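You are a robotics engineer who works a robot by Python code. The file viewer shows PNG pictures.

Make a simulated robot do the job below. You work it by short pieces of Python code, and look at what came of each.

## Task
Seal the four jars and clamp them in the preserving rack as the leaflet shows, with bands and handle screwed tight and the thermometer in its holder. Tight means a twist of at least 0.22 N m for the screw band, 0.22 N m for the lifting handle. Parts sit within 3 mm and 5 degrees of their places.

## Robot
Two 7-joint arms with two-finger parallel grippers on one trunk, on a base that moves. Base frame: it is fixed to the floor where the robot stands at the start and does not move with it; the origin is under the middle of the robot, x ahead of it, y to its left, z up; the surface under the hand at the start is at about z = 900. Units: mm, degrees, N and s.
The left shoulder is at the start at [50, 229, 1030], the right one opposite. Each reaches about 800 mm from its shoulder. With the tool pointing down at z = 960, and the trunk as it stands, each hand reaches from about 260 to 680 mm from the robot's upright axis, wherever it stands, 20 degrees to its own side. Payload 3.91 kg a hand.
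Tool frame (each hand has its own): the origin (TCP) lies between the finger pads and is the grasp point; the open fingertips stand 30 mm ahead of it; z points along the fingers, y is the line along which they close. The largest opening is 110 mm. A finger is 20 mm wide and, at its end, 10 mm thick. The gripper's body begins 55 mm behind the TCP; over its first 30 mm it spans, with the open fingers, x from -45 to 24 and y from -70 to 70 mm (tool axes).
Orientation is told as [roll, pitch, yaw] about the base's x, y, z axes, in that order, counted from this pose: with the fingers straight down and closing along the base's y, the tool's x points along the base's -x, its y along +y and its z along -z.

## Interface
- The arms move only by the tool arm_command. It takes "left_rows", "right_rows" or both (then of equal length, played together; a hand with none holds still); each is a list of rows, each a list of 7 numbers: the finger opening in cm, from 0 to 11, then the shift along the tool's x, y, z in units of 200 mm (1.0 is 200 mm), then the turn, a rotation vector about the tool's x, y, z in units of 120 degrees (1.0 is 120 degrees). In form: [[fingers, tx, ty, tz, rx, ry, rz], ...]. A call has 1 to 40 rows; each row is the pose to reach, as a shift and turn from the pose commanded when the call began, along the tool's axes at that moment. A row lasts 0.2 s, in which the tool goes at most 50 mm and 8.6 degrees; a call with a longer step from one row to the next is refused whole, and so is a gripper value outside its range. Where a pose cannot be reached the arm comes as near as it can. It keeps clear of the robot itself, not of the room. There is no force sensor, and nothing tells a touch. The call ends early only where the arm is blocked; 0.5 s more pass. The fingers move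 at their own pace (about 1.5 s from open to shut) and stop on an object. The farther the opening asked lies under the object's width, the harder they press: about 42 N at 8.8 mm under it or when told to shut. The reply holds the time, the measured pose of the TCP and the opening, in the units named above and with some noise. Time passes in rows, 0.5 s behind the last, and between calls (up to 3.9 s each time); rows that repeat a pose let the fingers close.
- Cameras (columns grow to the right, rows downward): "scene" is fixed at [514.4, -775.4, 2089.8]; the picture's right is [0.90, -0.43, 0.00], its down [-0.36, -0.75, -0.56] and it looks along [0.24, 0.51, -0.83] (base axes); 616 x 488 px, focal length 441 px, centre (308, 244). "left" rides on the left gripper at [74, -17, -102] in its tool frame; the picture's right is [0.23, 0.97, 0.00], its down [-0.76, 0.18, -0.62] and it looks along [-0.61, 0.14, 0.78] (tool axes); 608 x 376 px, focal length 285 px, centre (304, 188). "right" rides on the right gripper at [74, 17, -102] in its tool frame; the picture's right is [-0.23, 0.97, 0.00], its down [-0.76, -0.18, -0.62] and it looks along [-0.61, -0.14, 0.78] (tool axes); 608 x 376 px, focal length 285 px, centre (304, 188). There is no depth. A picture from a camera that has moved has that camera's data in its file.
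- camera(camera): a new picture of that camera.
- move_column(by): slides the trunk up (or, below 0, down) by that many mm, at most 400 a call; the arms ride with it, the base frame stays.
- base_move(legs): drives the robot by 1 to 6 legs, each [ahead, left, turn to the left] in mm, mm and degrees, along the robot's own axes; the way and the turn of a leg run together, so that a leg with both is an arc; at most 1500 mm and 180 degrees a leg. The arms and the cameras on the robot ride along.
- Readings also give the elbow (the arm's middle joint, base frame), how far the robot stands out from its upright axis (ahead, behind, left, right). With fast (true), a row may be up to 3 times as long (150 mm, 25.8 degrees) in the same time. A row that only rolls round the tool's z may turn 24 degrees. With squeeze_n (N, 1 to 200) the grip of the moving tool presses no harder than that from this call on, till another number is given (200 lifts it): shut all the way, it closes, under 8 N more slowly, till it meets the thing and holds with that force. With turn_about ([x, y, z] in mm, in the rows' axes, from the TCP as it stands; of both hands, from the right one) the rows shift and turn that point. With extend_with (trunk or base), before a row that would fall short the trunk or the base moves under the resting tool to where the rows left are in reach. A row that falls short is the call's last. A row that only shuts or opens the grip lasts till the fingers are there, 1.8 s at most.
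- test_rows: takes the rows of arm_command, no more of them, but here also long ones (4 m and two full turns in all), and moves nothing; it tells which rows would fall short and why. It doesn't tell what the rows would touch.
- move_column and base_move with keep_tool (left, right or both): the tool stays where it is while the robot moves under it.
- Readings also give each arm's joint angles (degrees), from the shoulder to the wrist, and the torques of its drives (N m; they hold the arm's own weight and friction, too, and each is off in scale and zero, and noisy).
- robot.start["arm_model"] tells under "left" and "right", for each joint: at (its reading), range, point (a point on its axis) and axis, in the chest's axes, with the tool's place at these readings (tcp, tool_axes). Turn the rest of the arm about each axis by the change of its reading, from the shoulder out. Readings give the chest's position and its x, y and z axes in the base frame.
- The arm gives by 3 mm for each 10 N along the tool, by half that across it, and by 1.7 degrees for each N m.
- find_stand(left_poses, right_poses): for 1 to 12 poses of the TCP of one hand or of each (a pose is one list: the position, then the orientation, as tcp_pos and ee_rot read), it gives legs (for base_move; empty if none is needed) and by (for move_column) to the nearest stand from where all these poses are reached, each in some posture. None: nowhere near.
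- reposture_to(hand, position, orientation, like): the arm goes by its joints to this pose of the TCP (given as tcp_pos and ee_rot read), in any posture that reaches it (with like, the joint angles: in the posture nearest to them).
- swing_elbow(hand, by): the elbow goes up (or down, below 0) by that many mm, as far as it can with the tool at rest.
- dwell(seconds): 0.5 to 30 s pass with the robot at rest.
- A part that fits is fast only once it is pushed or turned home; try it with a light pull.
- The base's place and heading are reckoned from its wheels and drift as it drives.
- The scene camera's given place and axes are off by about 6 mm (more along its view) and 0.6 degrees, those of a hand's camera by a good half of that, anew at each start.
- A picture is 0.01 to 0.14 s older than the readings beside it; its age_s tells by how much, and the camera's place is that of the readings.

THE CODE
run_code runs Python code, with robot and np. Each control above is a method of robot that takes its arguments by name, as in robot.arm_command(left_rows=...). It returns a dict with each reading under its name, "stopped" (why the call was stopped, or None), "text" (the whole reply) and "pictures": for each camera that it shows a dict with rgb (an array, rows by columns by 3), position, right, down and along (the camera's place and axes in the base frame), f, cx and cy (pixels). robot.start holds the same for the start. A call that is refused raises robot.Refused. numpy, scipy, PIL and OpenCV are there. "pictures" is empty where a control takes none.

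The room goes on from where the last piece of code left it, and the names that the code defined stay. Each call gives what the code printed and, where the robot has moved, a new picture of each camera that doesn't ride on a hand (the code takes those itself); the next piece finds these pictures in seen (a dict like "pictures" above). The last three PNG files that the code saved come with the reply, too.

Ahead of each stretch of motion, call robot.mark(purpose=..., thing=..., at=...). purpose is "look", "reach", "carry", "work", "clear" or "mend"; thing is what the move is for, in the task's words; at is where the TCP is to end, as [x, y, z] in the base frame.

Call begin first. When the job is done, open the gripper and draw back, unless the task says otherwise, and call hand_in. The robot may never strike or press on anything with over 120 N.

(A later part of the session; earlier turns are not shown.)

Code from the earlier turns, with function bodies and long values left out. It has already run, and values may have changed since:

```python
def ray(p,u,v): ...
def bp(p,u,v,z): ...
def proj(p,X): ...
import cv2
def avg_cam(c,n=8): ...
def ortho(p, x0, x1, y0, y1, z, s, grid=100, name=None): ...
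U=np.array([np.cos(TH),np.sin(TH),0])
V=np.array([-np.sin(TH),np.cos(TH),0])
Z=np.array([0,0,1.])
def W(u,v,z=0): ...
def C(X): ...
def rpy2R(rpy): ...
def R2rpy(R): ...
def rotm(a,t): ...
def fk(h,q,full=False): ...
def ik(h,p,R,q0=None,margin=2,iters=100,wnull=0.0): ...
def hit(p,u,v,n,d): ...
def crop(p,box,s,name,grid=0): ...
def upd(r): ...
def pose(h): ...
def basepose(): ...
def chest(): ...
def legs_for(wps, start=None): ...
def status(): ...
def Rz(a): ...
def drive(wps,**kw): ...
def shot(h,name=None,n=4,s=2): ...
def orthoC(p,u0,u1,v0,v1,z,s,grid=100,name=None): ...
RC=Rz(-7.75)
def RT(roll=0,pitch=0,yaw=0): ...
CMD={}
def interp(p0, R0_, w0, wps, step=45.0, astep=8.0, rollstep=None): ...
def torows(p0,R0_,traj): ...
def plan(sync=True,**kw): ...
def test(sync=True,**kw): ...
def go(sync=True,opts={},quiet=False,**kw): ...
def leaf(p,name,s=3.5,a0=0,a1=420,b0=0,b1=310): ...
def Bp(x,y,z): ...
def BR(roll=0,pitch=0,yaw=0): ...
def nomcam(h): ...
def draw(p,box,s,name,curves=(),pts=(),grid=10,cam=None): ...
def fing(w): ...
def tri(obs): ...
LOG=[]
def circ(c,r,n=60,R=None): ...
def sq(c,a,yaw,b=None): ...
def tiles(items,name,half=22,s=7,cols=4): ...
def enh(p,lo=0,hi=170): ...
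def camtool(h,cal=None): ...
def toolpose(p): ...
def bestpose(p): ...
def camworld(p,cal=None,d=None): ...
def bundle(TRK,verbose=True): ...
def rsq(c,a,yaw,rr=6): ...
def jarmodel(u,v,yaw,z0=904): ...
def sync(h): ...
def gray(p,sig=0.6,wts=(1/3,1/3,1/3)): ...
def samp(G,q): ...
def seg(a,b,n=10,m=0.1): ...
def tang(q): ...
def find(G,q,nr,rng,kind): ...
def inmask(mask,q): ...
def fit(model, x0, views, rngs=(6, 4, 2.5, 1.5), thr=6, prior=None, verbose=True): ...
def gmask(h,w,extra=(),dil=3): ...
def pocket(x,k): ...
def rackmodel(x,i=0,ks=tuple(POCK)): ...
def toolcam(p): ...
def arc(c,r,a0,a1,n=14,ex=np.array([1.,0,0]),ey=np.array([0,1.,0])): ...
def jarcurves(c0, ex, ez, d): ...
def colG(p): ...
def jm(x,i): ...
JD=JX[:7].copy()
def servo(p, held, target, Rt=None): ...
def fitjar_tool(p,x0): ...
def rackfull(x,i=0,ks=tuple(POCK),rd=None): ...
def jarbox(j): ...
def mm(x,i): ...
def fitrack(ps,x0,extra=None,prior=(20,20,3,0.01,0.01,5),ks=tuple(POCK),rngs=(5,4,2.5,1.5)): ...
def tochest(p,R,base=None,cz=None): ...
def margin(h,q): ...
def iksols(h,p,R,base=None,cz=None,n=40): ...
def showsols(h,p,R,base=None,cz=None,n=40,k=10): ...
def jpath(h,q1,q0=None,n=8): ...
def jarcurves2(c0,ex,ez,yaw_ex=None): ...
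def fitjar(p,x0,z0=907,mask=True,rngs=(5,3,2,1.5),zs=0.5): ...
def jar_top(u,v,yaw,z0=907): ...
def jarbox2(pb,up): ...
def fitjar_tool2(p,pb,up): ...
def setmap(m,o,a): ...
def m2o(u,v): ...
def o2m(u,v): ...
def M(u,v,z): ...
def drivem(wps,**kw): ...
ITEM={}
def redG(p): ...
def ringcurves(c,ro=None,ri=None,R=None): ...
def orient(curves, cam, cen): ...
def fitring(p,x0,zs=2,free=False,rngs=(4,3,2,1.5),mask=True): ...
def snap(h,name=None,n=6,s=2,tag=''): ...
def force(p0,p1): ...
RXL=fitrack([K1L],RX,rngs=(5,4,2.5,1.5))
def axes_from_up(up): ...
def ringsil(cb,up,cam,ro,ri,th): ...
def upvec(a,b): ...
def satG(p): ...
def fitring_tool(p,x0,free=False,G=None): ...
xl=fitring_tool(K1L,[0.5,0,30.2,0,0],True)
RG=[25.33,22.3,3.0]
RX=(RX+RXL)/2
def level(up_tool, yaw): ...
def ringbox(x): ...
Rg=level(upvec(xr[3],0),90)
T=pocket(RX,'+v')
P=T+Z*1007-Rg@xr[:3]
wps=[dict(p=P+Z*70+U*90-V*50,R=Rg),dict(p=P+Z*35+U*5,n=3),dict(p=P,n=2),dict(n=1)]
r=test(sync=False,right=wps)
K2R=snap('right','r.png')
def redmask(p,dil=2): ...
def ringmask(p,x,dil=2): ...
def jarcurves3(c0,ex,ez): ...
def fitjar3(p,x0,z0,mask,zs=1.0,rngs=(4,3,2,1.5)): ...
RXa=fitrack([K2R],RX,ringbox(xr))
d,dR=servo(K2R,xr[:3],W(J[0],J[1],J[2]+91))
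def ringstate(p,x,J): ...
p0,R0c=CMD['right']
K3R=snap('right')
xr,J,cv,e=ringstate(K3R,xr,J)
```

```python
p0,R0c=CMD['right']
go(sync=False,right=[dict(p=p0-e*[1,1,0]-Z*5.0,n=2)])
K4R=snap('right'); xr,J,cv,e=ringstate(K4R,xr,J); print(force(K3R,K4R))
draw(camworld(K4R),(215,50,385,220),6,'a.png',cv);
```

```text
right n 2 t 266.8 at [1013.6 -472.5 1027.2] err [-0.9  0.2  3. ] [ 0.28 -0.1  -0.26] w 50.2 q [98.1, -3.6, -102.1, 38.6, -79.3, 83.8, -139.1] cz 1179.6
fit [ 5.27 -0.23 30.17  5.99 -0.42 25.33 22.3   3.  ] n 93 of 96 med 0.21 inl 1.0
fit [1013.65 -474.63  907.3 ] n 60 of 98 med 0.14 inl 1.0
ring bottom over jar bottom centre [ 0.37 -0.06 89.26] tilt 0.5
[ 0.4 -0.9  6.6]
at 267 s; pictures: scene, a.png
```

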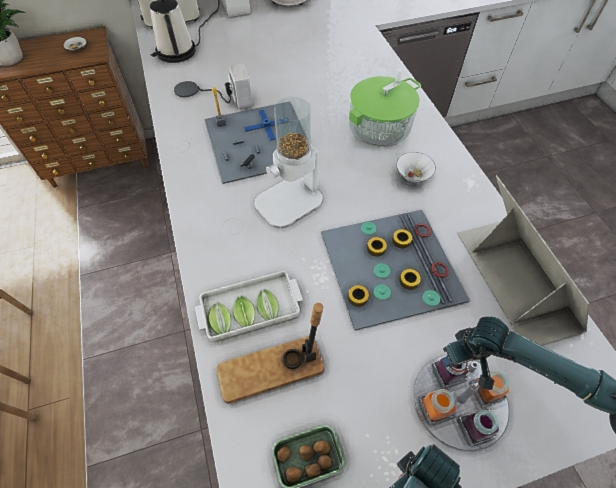

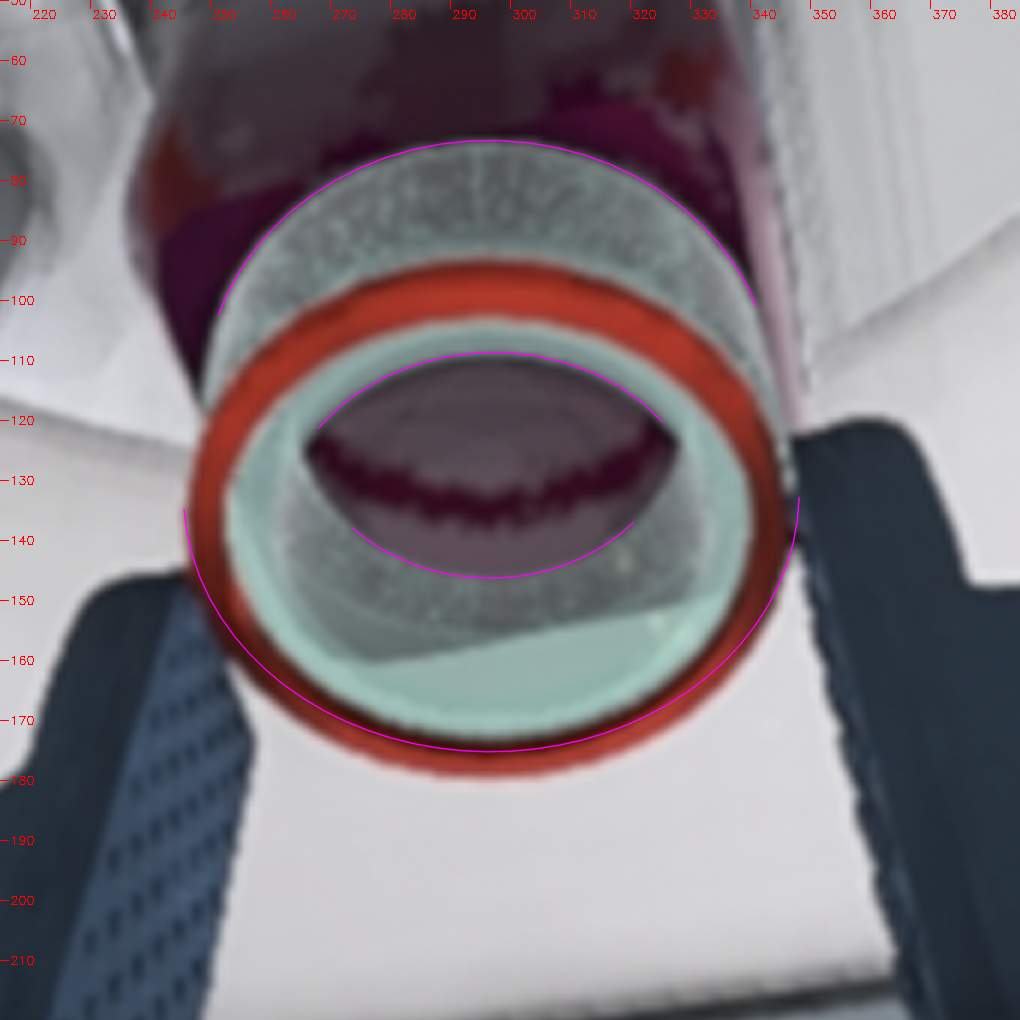

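```python
p0,R0c=CMD['right']
robot.mark(purpose='clear',thing='rubber ring',at=Bp(380,-300,1130).tolist())
go(sync=False,right=[dict(p=p0+Z*2.5,n=1),dict(w=64,n=2),dict(p=p0+Z*25,n=1)])
K5R=snap('right')
crop(K5R,(215,40,385,200),7,'a.png',10);
```

```text
right n 4 t 268.5 at [1014.5 -473.4 1048.8] err [ 0.  -0.6 -0.4] [0.28 0.   0.15] w 64.1 q [100.0, -3.7, -101.2, 37.9, -78.6, 85.8, -140.0] cz 1179.5
at 268 s; pictures: scene, a.png
```

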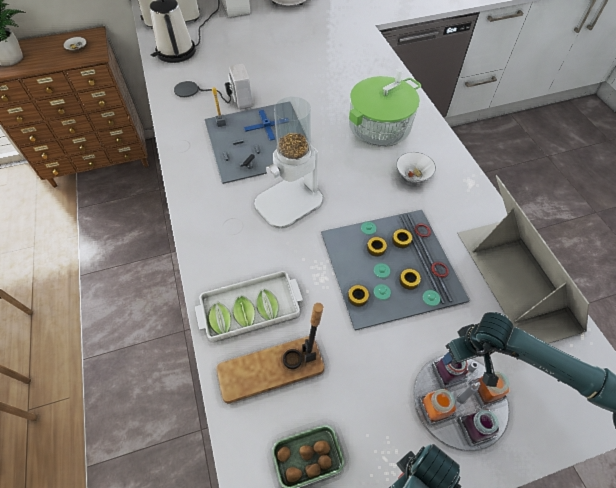

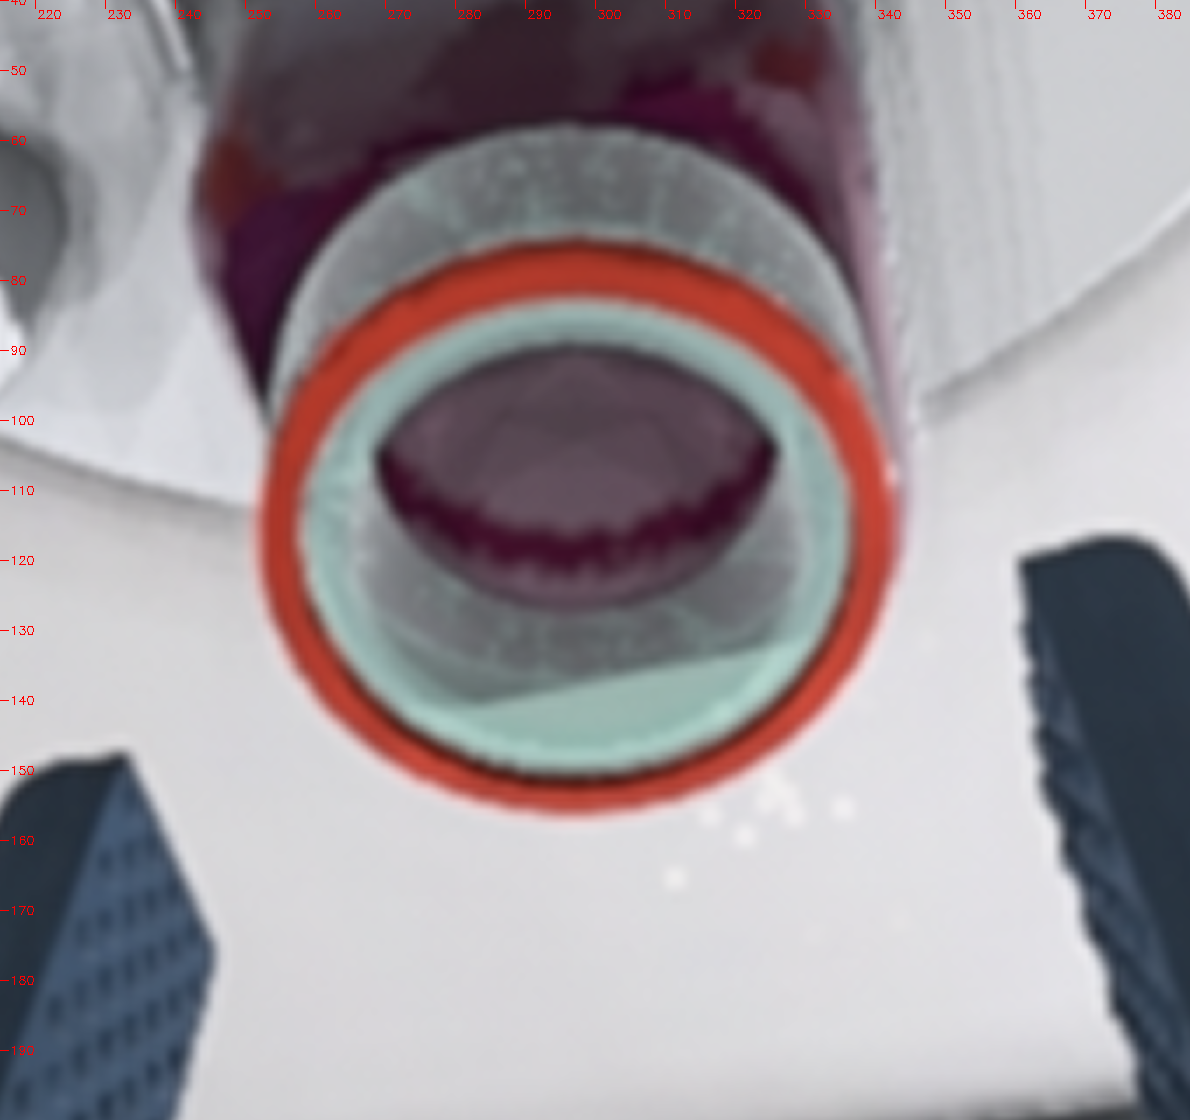

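```python
def ringonjar(p,J,h0=88):
    c=camworld(p)
    def m(x,i):
        up=Rz(0)@(Z+U*x[3]+V*x[4]); up/=np.linalg.norm(up)
        return ringsil(W(*x[:3]),up,c,*RG)[:3]
    x=fit(m,[J[0],J[1],J[2]+h0,0,0],[(c,gray(p,0.5,(-0.3,0.65,0.65)),gmask(p['h'],p['w'],[],1))],rngs=(4,3,2,1.5),thr=10,prior=[3,3,3,.03,.03,][:5])
    mk=np.zeros((376,608),np.uint8)
    for t in np.linspace(0,360,73)[:-1]:
        P=np.vstack([arc(W(*x[:3])+Z*h,r,t,t+5,2) for r in RG[:2] for h in(0,3)]); cv2.fillConvexPoly(mk,cv2.convexHull(np.round(proj(c,P)-0.5).astype(np.int32)),1)
    J2,cv=fitjar3(p,J,J[2],cv2.dilate(mk,np.ones((5,5),np.uint8))>0,zs=3,rngs=(3,2,1.5))
    print('ring rel jar',(x[:3]-J2).round(2),'tilt',np.degrees(x[3:5]).round(1))
    return cv+[P for P,k in m(x,0)]
cv=ringonjar(K5R,J)
draw(camworld(K5R),(235,45,360,170),8,'a.png',cv)
# neck profile in a close earlier picture
c=toolcam(K1L_jar:=[p for p in LOG if p['h']=='left' and 99<p['t']<101][0]); JLo=np.array([2.12,0.27,75.72])
crop(c,(235,105,385,245),8,'b.png',10);
```

```text
fit [1014.22 -474.83  996.88   -0.      0.01] n 72 of 72 med 0.09 inl 1.0
fit [1014.09 -474.85  908.5 ] n 60 of 98 med 0.09 inl 1.0
ring rel jar [ 0.13  0.02 88.38] tilt [-0.1  0.6]
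at 268 s; pictures: a.png, b.png
```

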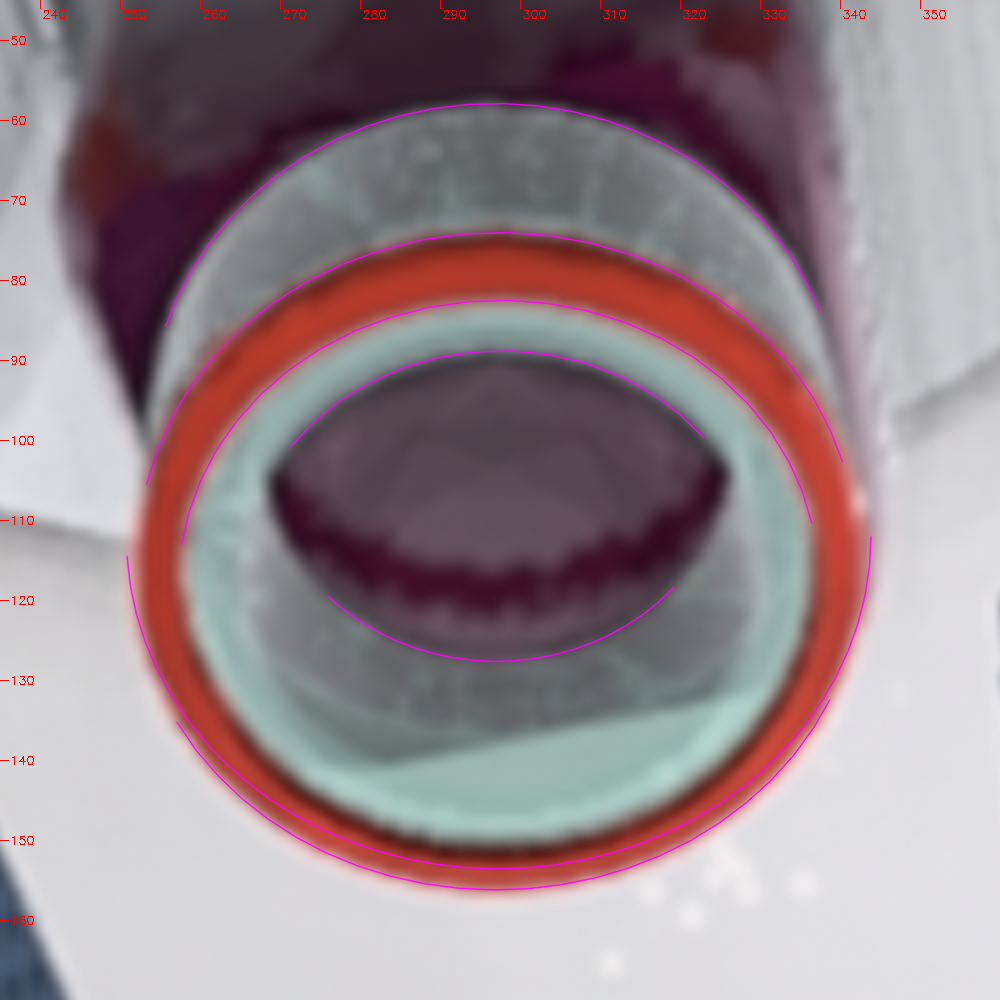

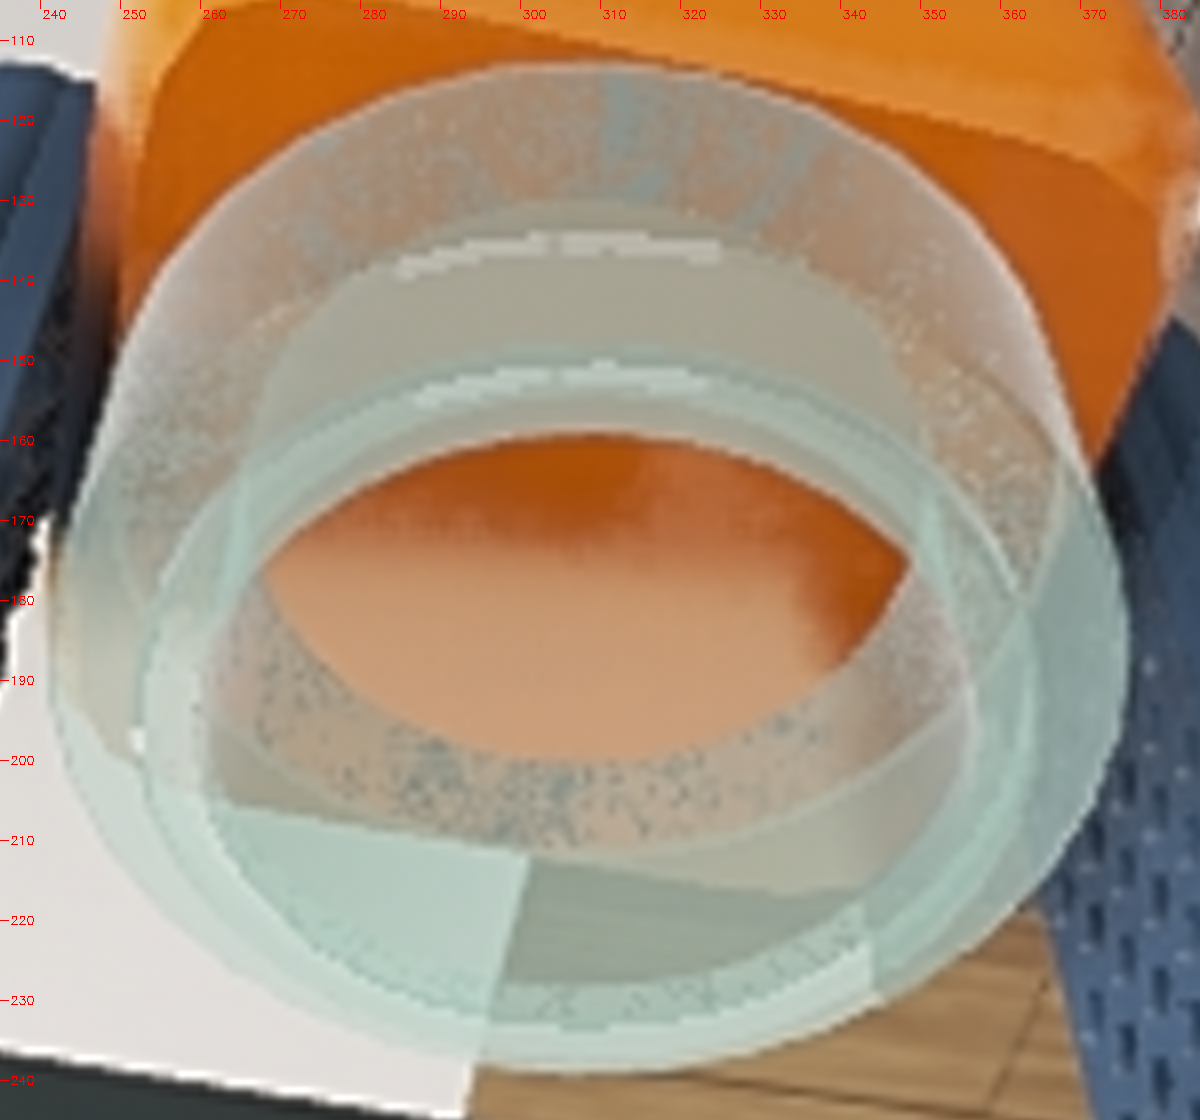

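```python
p0,R0c=CMD['right']
go(sync=False,right=[dict(p=p0+Z*50+U*30+V*10,R=RT(0,-14,90),n=1),dict(p=p0+Z*70+U*110+V*40,R=RT(0,-30,88),n=2)])
K6R=snap('right','r.png',n=12)
crop(K6R,(200,60,400,230),7,'a.png',10);
```

```text
right n 5 t 269.9 at [1125.  -432.2 1118.8] err [ 0.5  0.5 -0.4] [-0.01 -0.17  0.25] w 64.1 q [110.4, 18.9, -106.3, 65.9, -91.1, 69.0, -130.7] cz 1178.9
at 270 s; pictures: scene, r.png, a.png
```

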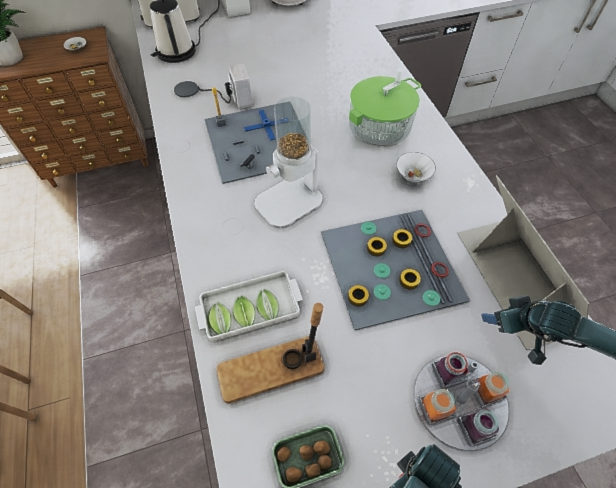

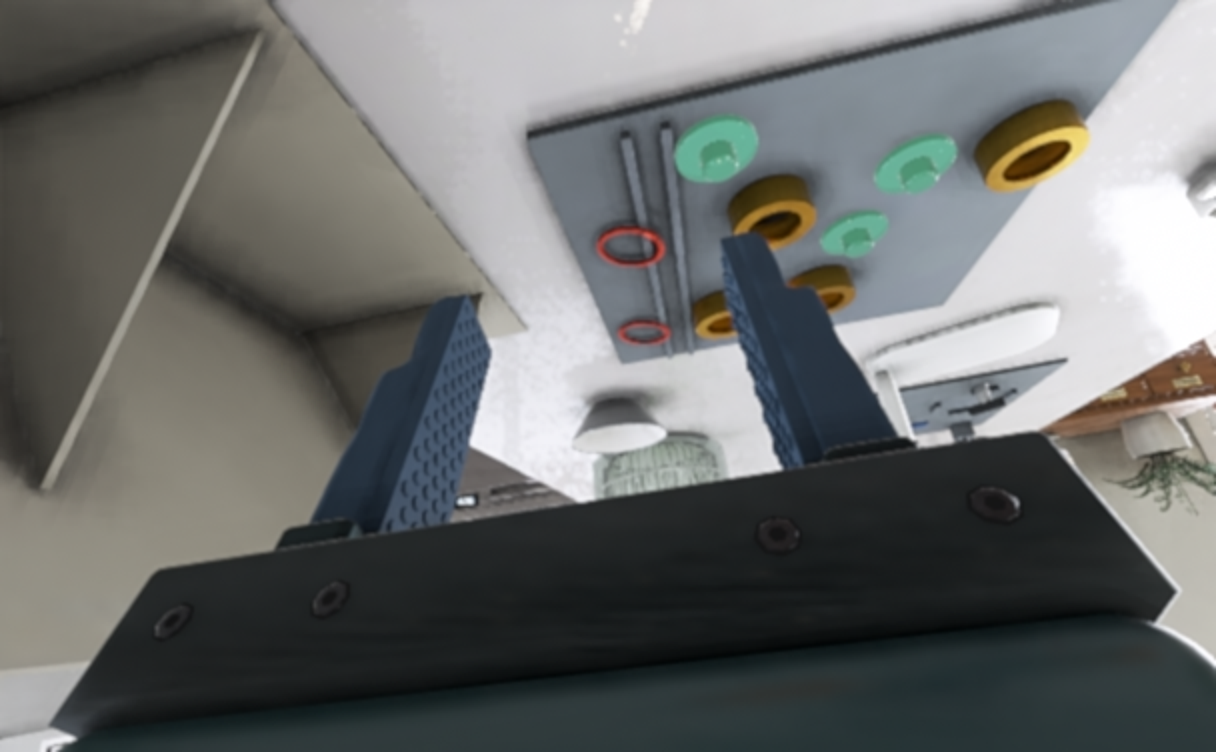

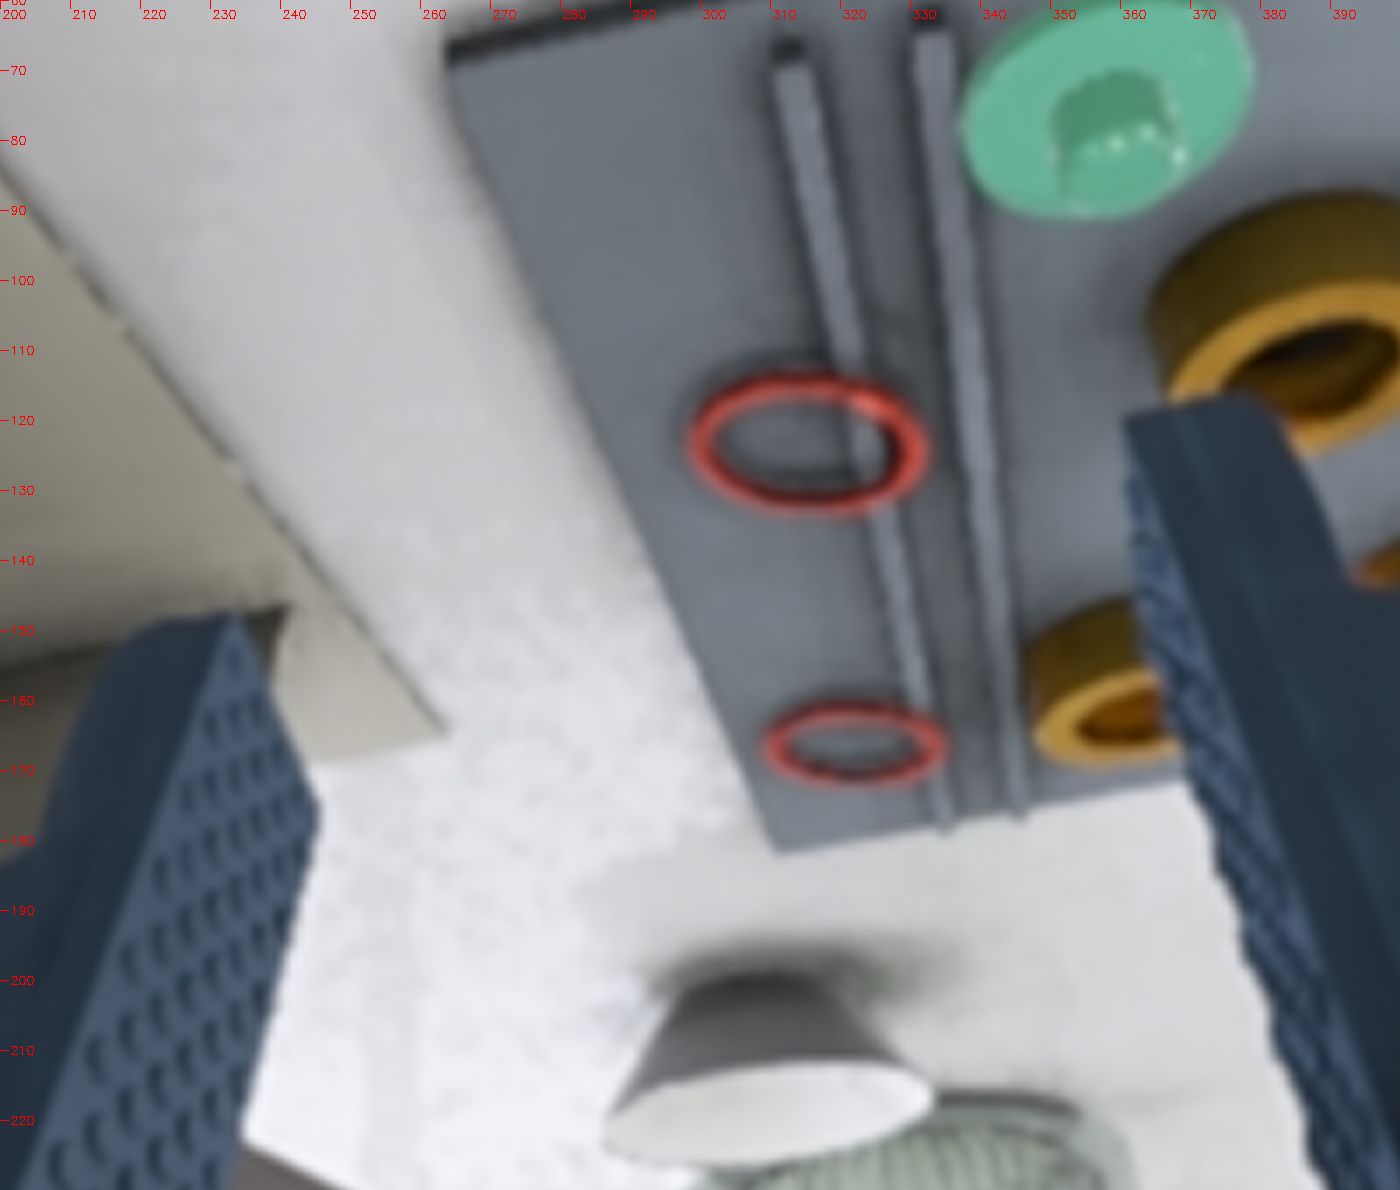

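```python
sync('left'); Rg=level(upvec(xl[3],0),112); T=pocket(RX,'-u'); P=T+Z*1007-Rg@xl[:3]
robot.mark(purpose='carry',thing='rubber ring',at=(P-Z*12).tolist())
go(sync=False,right=[dict(p=Bp(390,-250,1120),R=BR(0,-6,0),n=7)],left=[dict(p=P+Z*55-U*30-V*30,R=Rg,n=4),dict(p=P,n=3),dict(n=1)])
K2L=snap('left'); J=np.r_[C(pocket(RX,'-u'))[:2],907]
xl=fitring_tool(K2L,xl); J,cv=fitjar3(K2L,J,907,ringmask(K2L,xl),zs=3,rngs=(6,4,3,2,1.5))
xl,J,cv,e=ringstate(K2L,xl,J)
draw(camworld(K2L),(225,50,395,220),6,'a.png',cv);
```

```text
right n 9 t 272.0 at [1252.  -697.7 1118. ] err [-0.7  3.1 -2. ] [ 0.4 -0.  -0.1] w 64.1 q [124.2, 60.1, -105.3, 118.7, -73.7, 91.7, -123.1] cz 1180.2
left n 9 t 272.0 at [ 941.4 -550.9 1038.2] err [ 2.3 -3.7  1. ] [-0.06  0.08 -0.05] w 49.9 q [101.7, 16.6, -100.1, 72.9, -77.9, 87.0, -102.2] cz 1180.2
fit [ 0.75  0.08 30.18  0.65  0.15 25.33 22.3   3.  ] n 91 of 96 med 0.15 inl 1.0
fit [ 938.42 -548.46  906.05] n 63 of 98 med 0.2 inl 0.89
fit [ 0.75  0.08 30.18  0.65  0.14 25.33 22.3   3.  ] n 91 of 96 med 0.14 inl 1.0
fit [ 938.42 -548.44  906.  ] n 63 of 98 med 0.2 inl 0.89
ring bottom over jar bottom centre [  2.36  -2.23 101.02] tilt 0.1
at 272 s; pictures: scene, a.png
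```

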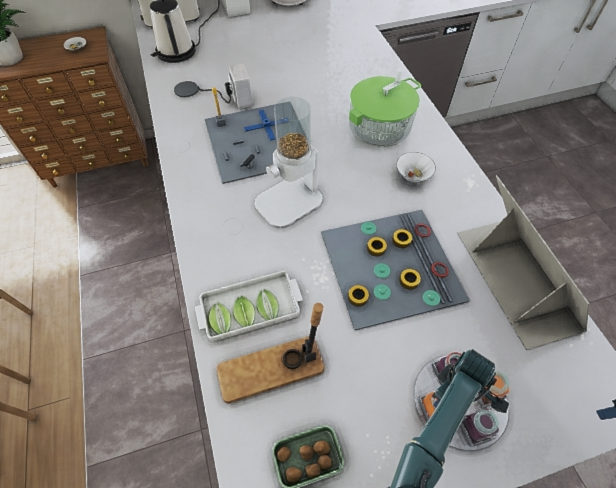

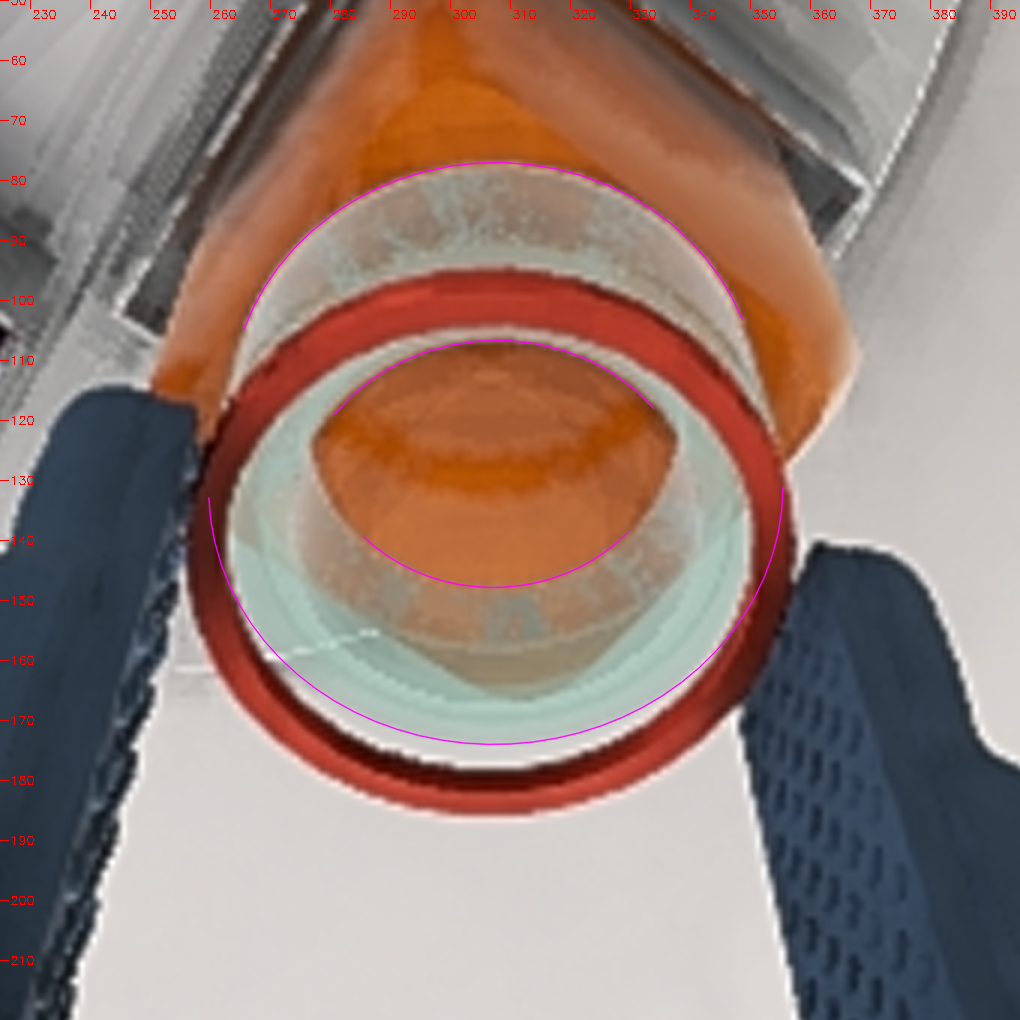

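```python
def seat_ring(h,x,J,e):
    p0,R0c=CMD[h]
    go(sync=False,**{h:[dict(p=p0-e+Z*92.5,n=2)]})
    K=snap(h); x,J,cv,e=ringstate(K,x,J)
    if np.linalg.norm(e[:2])>0.9:
        p0,R0c=CMD[h]; go(sync=False,**{h:[dict(p=p0-e+Z*92,n=1)]}); K=snap(h); x,J,cv,e=ringstate(K,x,J)
    p0,R0c=CMD[h]
    go(sync=False,**{h:[dict(p=p0-e+Z*87.8,n=2)]})
    K2=snap(h); x,J,cv,e=ringstate(K2,x,J); print('force',force(K,K2))
    return x,J,e,K2
def release_ring(h,J):
    p0,R0c=CMD[h]
    go(sync=False,**{h:[dict(p=p0+Z*0.8,w=64,n=3),dict(p=p0+Z*25,n=1)]})
    K=snap(h); cv=ringonjar(K,J); q=proj(camworld(K),W(J[0],J[1],J[2]+85)).astype(int)
    draw(camworld(K),(q[0]-65,q[1]-65,q[0]+65,q[1]+60),7,'a.png',cv); return K
xl,J,e,K4L=seat_ring('left',xl,J,e)
if np.linalg.norm(e[:2])<1 and e[2]<89.8:
    robot.mark(purpose='clear',thing='rubber ring',at=Bp(390,240,1120).tolist())
    K5L=release_ring('left',J)
else: crop(K4L,(225,50,395,220),6,'a.png')
```

```text
left n 2 t 272.7 at [ 938.1 -546.8 1027.9] err [ 1.4 -1.8 -0.8] [ 0.04  0.12 -0.05] w 49.9 q [100.9, 16.7, -100.5, 72.3, -78.5, 86.2, -102.9] cz 1180.2
fit [ 0.7   0.15 30.3   0.92  0.14 25.33 22.3   3.  ] n 89 of 96 med 0.12 inl 0.98
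fit [ 938.21 -548.38  905.56] n 38 of 98 med 0.17 inl 0.95
ring bottom over jar bottom centre [-0.58  1.37 92.48] tilt 0.3
left n 1 t 273.3 at [ 937.6 -547.7 1029.1] err [ 0.4 -1.3  0.9] [0.07 0.03 0.05] w 50.3 q [100.9, 16.9, -100.5, 72.8, -78.6, 86.1, -102.6] cz 1180.2
fit [ 0.8   0.21 30.14  2.39  0.15 25.33 22.3   3.  ] n 89 of 96 med 0.15 inl 0.99
fit [ 938.17 -549.01  906.41] n 44 of 98 med 0.16 inl 0.95
ring bottom over jar bottom centre [-0.78  1.   92.29] tilt 1.7
left n 2 t 273.9 at [ 938.5 -548.2 1026.8] err [ 0.5 -0.9  3.1] [ 0.43 -0.04  0.05] w 50.4 q [100.7, 17.0, -100.5, 73.3, -78.9, 85.8, -102.2] cz 1180.3
fit [ 0.48  0.21 29.67  5.18  1.43 25.33 22.3   3.  ] n 88 of 96 med 0.14 inl 0.98
fit [ 939.15 -548.59  905.67] n 49 of 98 med 0.27 inl 0.84
ring bottom over jar bottom centre [-0.91  0.27 90.85] tilt 4.6
force [-2.3 -0.1  4.8]
at 274 s; pictures: scene, a.png
```

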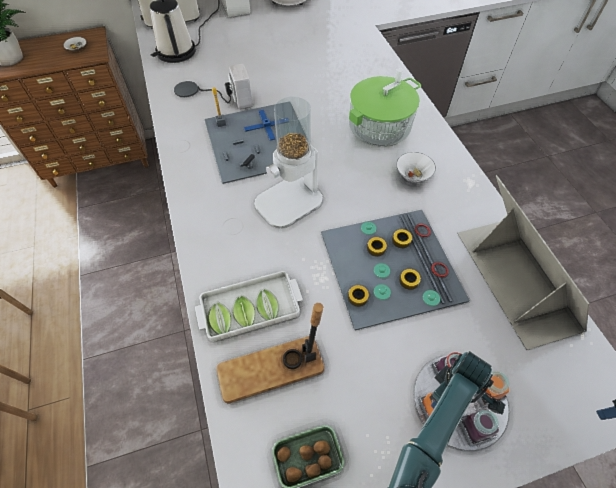

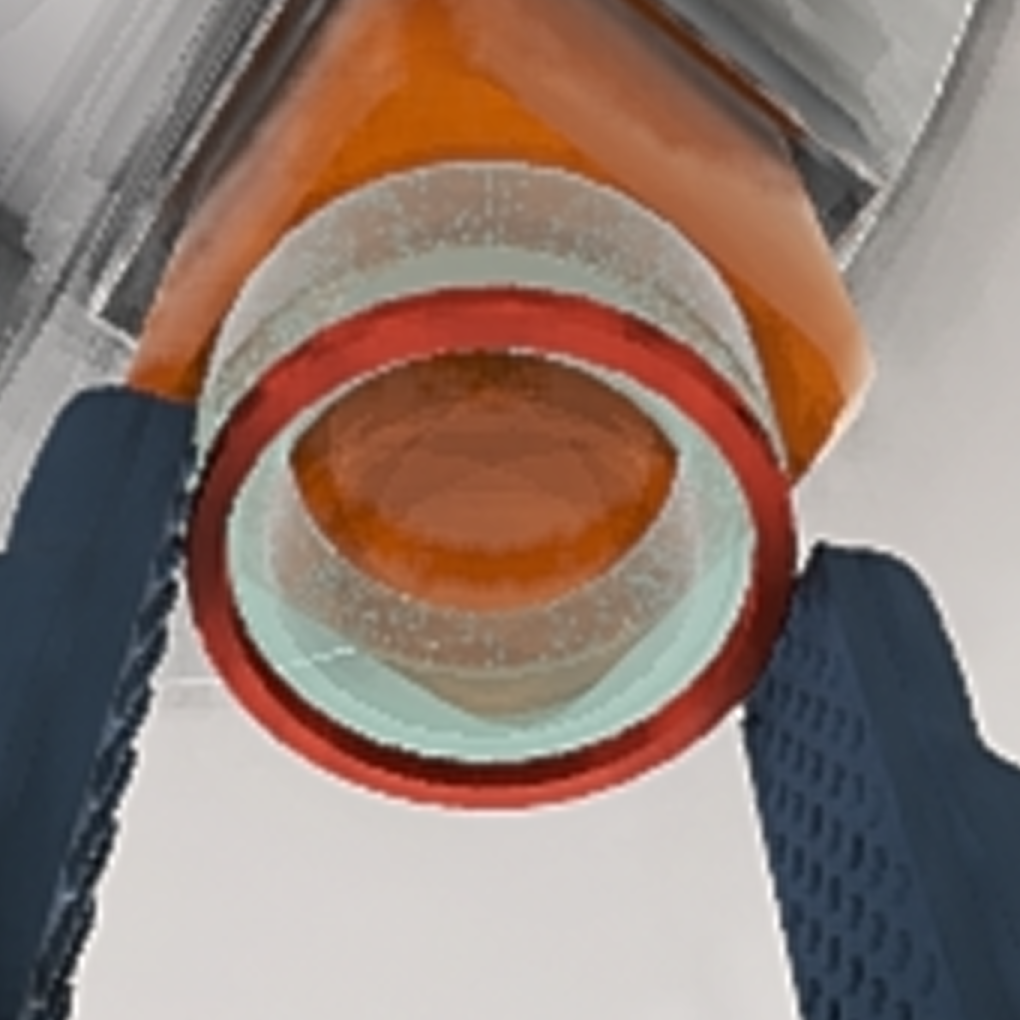

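```python
def shift_about(h,p,held,dpos,Rnew):
    # new command such that held point moves by dpos and the tool gets orientation Rnew (as measured in picture p)
    T,R=bestpose(p); p0,R0c=CMD[h]; dR=Rnew@R.T; X=R@np.asarray(held)
    return dict(p=p0+dpos+X-dR@X,R=dR@R0c)
robot.mark(purpose='mend',thing='rubber ring',at=CMD['left'][0].tolist())
T,R=bestpose(K4L); Rn=level(upvec(xl[3],xl[4]*0.5),112)
w=shift_about('left',K4L,xl[:3],R@[1.2,-0.7,0]+Z*7.0,Rn); w['n']=2
go(sync=False,left=[w])
K6L=snap('left'); xl,J,cv,e=ringstate(K6L,xl,J); T,R=bestpose(K6L); print(R.T@e)
draw(camworld(K6L),(225,50,395,220),6,'a.png',cv);
```

```text
left n 2 t 274.6 at [ 939.5 -550.8 1030.9] err [-0.9 -0.8  0.3] [0.08 0.02 0.07] w 50.3 q [102.3, 16.8, -101.7, 76.5, -81.6, 85.1, -98.8] cz 1180.1
fit [ 0.44  0.08 28.98  4.83  2.38 25.33 22.29  3.  ] n 92 of 96 med 0.15 inl 1.0
fit [ 937.5  -547.53  905.86] n 44 of 98 med 0.26 inl 0.95
ring bottom over jar bottom centre [ 1.16 -1.59 95.31] tilt 1.6
[ -6.24938419   0.89028784 -95.11653374]
at 275 s; pictures: scene, a.png
```

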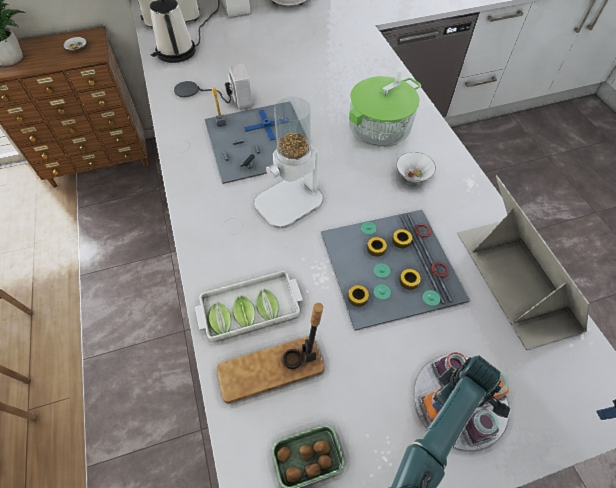

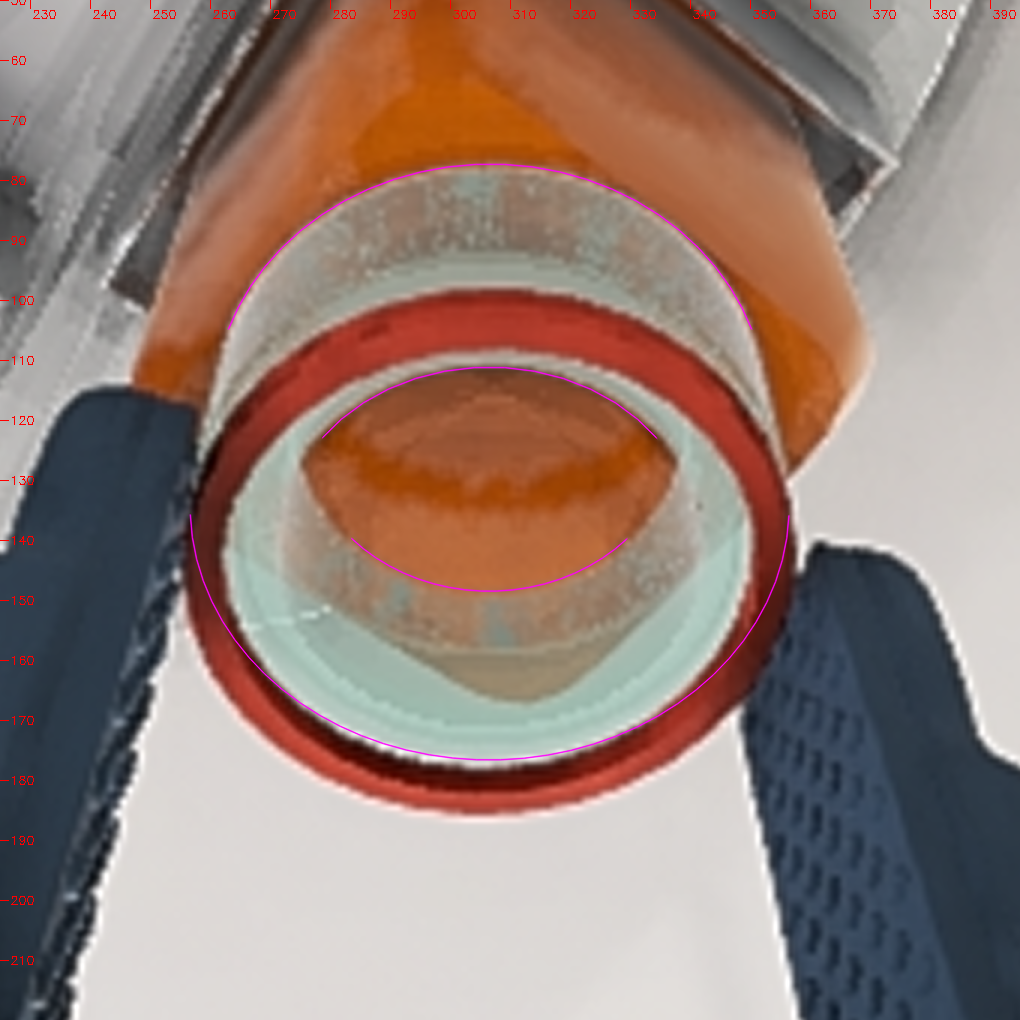

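```python
ex=RC@Rz(112)@np.array([-1.,0,0])
p0,R0c=CMD['left']
go(sync=False,left=[dict(p=p0-e+Z*93.3+ex*0.3,n=1)])
K7L=snap('left'); xl,J,cv,e=ringstate(K7L,xl,J); print('along camera dir',e@ex)
if np.linalg.norm((e-ex*0.3)[:2])<0.8:
    p0,R0c=CMD['left']; go(sync=False,left=[dict(p=p0-(e-ex*0.3)*[1,1,0]*0.6+Z*(88.3-e[2]),n=2)])
    K8L=snap('left'); xl,J,cv,e=ringstate(K8L,xl,J); print(force(K7L,K8L)); K7L=K8L
draw(camworld(K7L),(225,50,395,220),6,'a.png',cv);
```

```text
left n 1 t 275.0 at [ 940.2 -549.8 1028.9] err [ 0.9 -1.1  0.3] [0.08 0.02 0.07] w 50.3 q [102.0, 16.8, -101.8, 76.2, -81.7, 84.9, -99.1] cz 1180.2
fit [ 0.46  0.1  28.98  4.8   2.49 25.33 22.3   3.  ] n 92 of 96 med 0.15 inl 1.0
fit [ 938.21 -548.2   905.87] n 38 of 98 med 0.15 inl 0.95
ring bottom over jar bottom centre [ 0.54 -0.17 93.69] tilt 1.7
along camera dir 0.35627953667755125
left n 2 t 275.7 at [ 940.  -548.  1025.9] err [0.9 0.8 2.7] [ 0.38 -0.18  0.14] w 50.3 q [101.8, 16.9, -101.8, 76.4, -82.1, 84.4, -98.9] cz 1180.3
fit [ 0.43  0.16 29.19  8.39  2.37 25.33 22.3   3.  ] n 91 of 96 med 0.15 inl 1.0
fit [ 938.8  -547.36  907.18] n 57 of 98 med 0.33 inl 0.74
ring bottom over jar bottom centre [-0.25  0.38 90.22] tilt 3.8
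[-0.3  2.2  4.1]
at 276 s; pictures: scene, a.png
```

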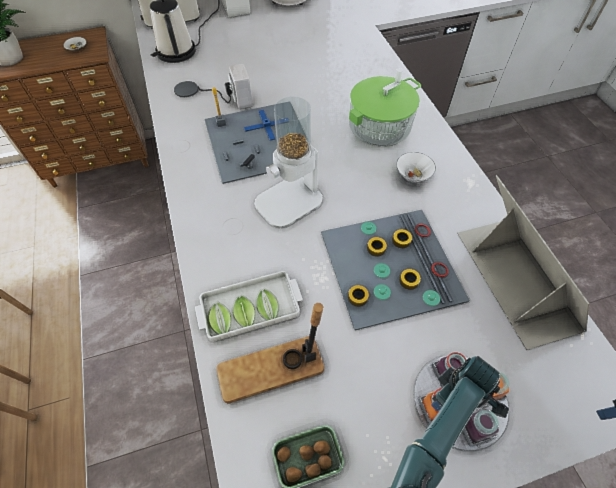

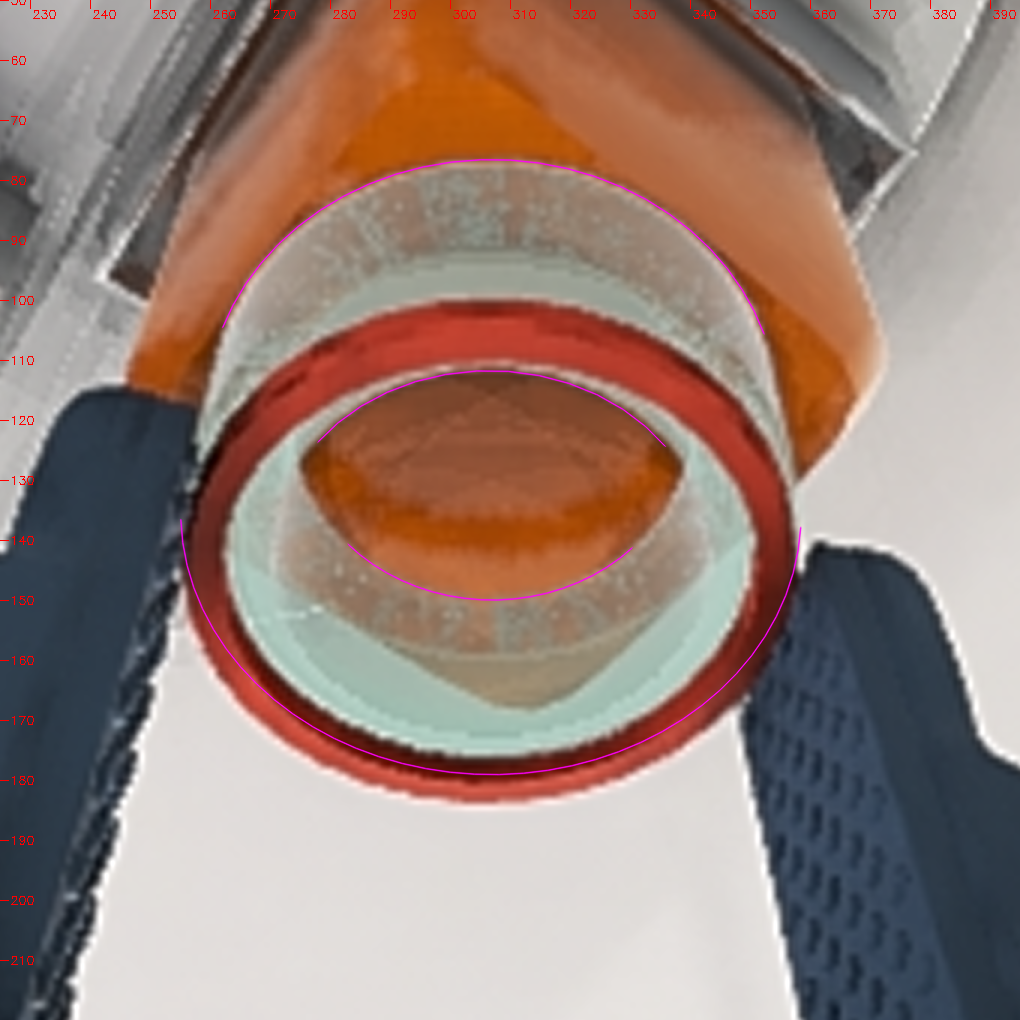

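```python
p0,R0c=CMD['left']
go(sync=False,left=[dict(p=p0+ex*2.3+Z*1.0,n=2)])
K9L=snap('left'); xl,J,cv,e=ringstate(K9L,xl,J); print('along camera dir',e@ex,force(K8L,K9L))
draw(camworld(K9L),(225,50,395,220),6,'a.png',cv);
```

```text
left n 2 t 276.4 at [ 939.7 -550.7 1025. ] err [-0.2  0.3  0.8] [ 0.44 -0.05  0.05] w 50.3 q [101.9, 17.1, -101.8, 77.1, -82.2, 84.4, -98.3] cz 1180.2
fit [ 0.55  0.12 28.85  8.14  2.43 25.33 22.3   3.  ] n 80 of 96 med 0.16 inl 0.95
fit [ 937.76 -548.09  905.79] n 54 of 98 med 0.22 inl 0.83
ring bottom over jar bottom centre [ 0.87 -1.33 90.67] tilt 3.5
along camera dir 1.5587439989333973 [-1.7 -0.8  0. ]
at 276 s; pictures: scene, a.png
```

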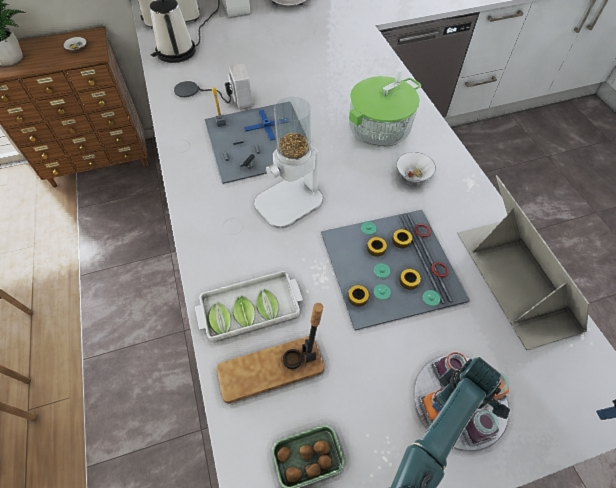

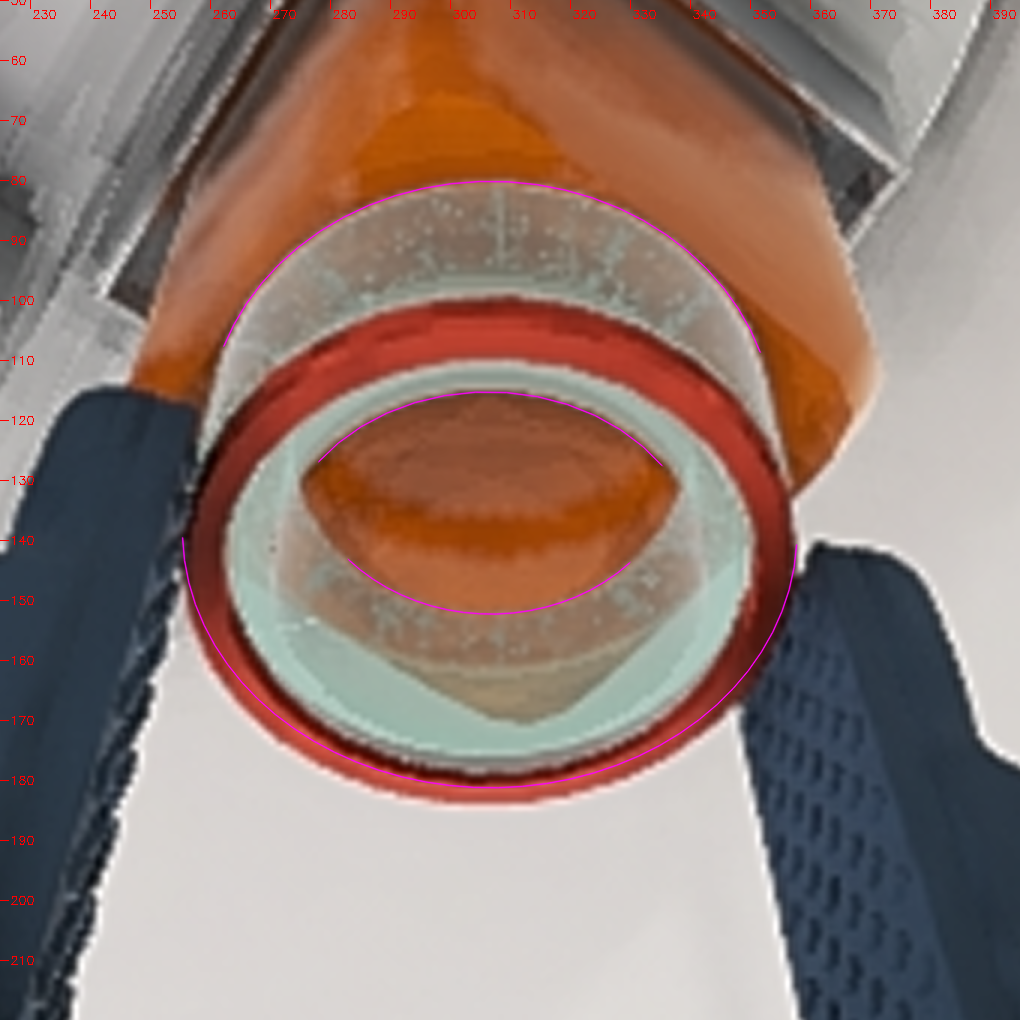

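```python
robot.mark(purpose='clear',thing='rubber ring',at=Bp(390,240,1120).tolist())
p0,R0c=CMD['left']; CMD['left']=(p0,R0c)
go(sync=False,left=[dict(p=p0-ex*0.3,w=64,n=3),dict(p=p0+Z*25,n=1)])
K10L=snap('left'); cv=ringonjar(K10L,J)
draw(camworld(K10L),(240,45,375,170),8,'a.png',cv);
```

```text
left n 4 t 277.9 at [ 941.7 -553.  1049.4] err [ 1.8 -2.   0.2] [-0.08  0.17  0.08] w 64.2 q [103.8, 16.7, -100.5, 76.0, -80.5, 87.2, -99.0] cz 1180.2
fit [ 939.73 -549.47  995.12   -0.      0.01] n 72 of 72 med 0.15 inl 1.0
fit [ 938.96 -548.27  905.86] n 60 of 98 med 0.17 inl 0.98
ring rel jar [ 0.77 -1.2  89.26] tilt [-0.   0.4]
at 278 s; pictures: scene, a.png
```

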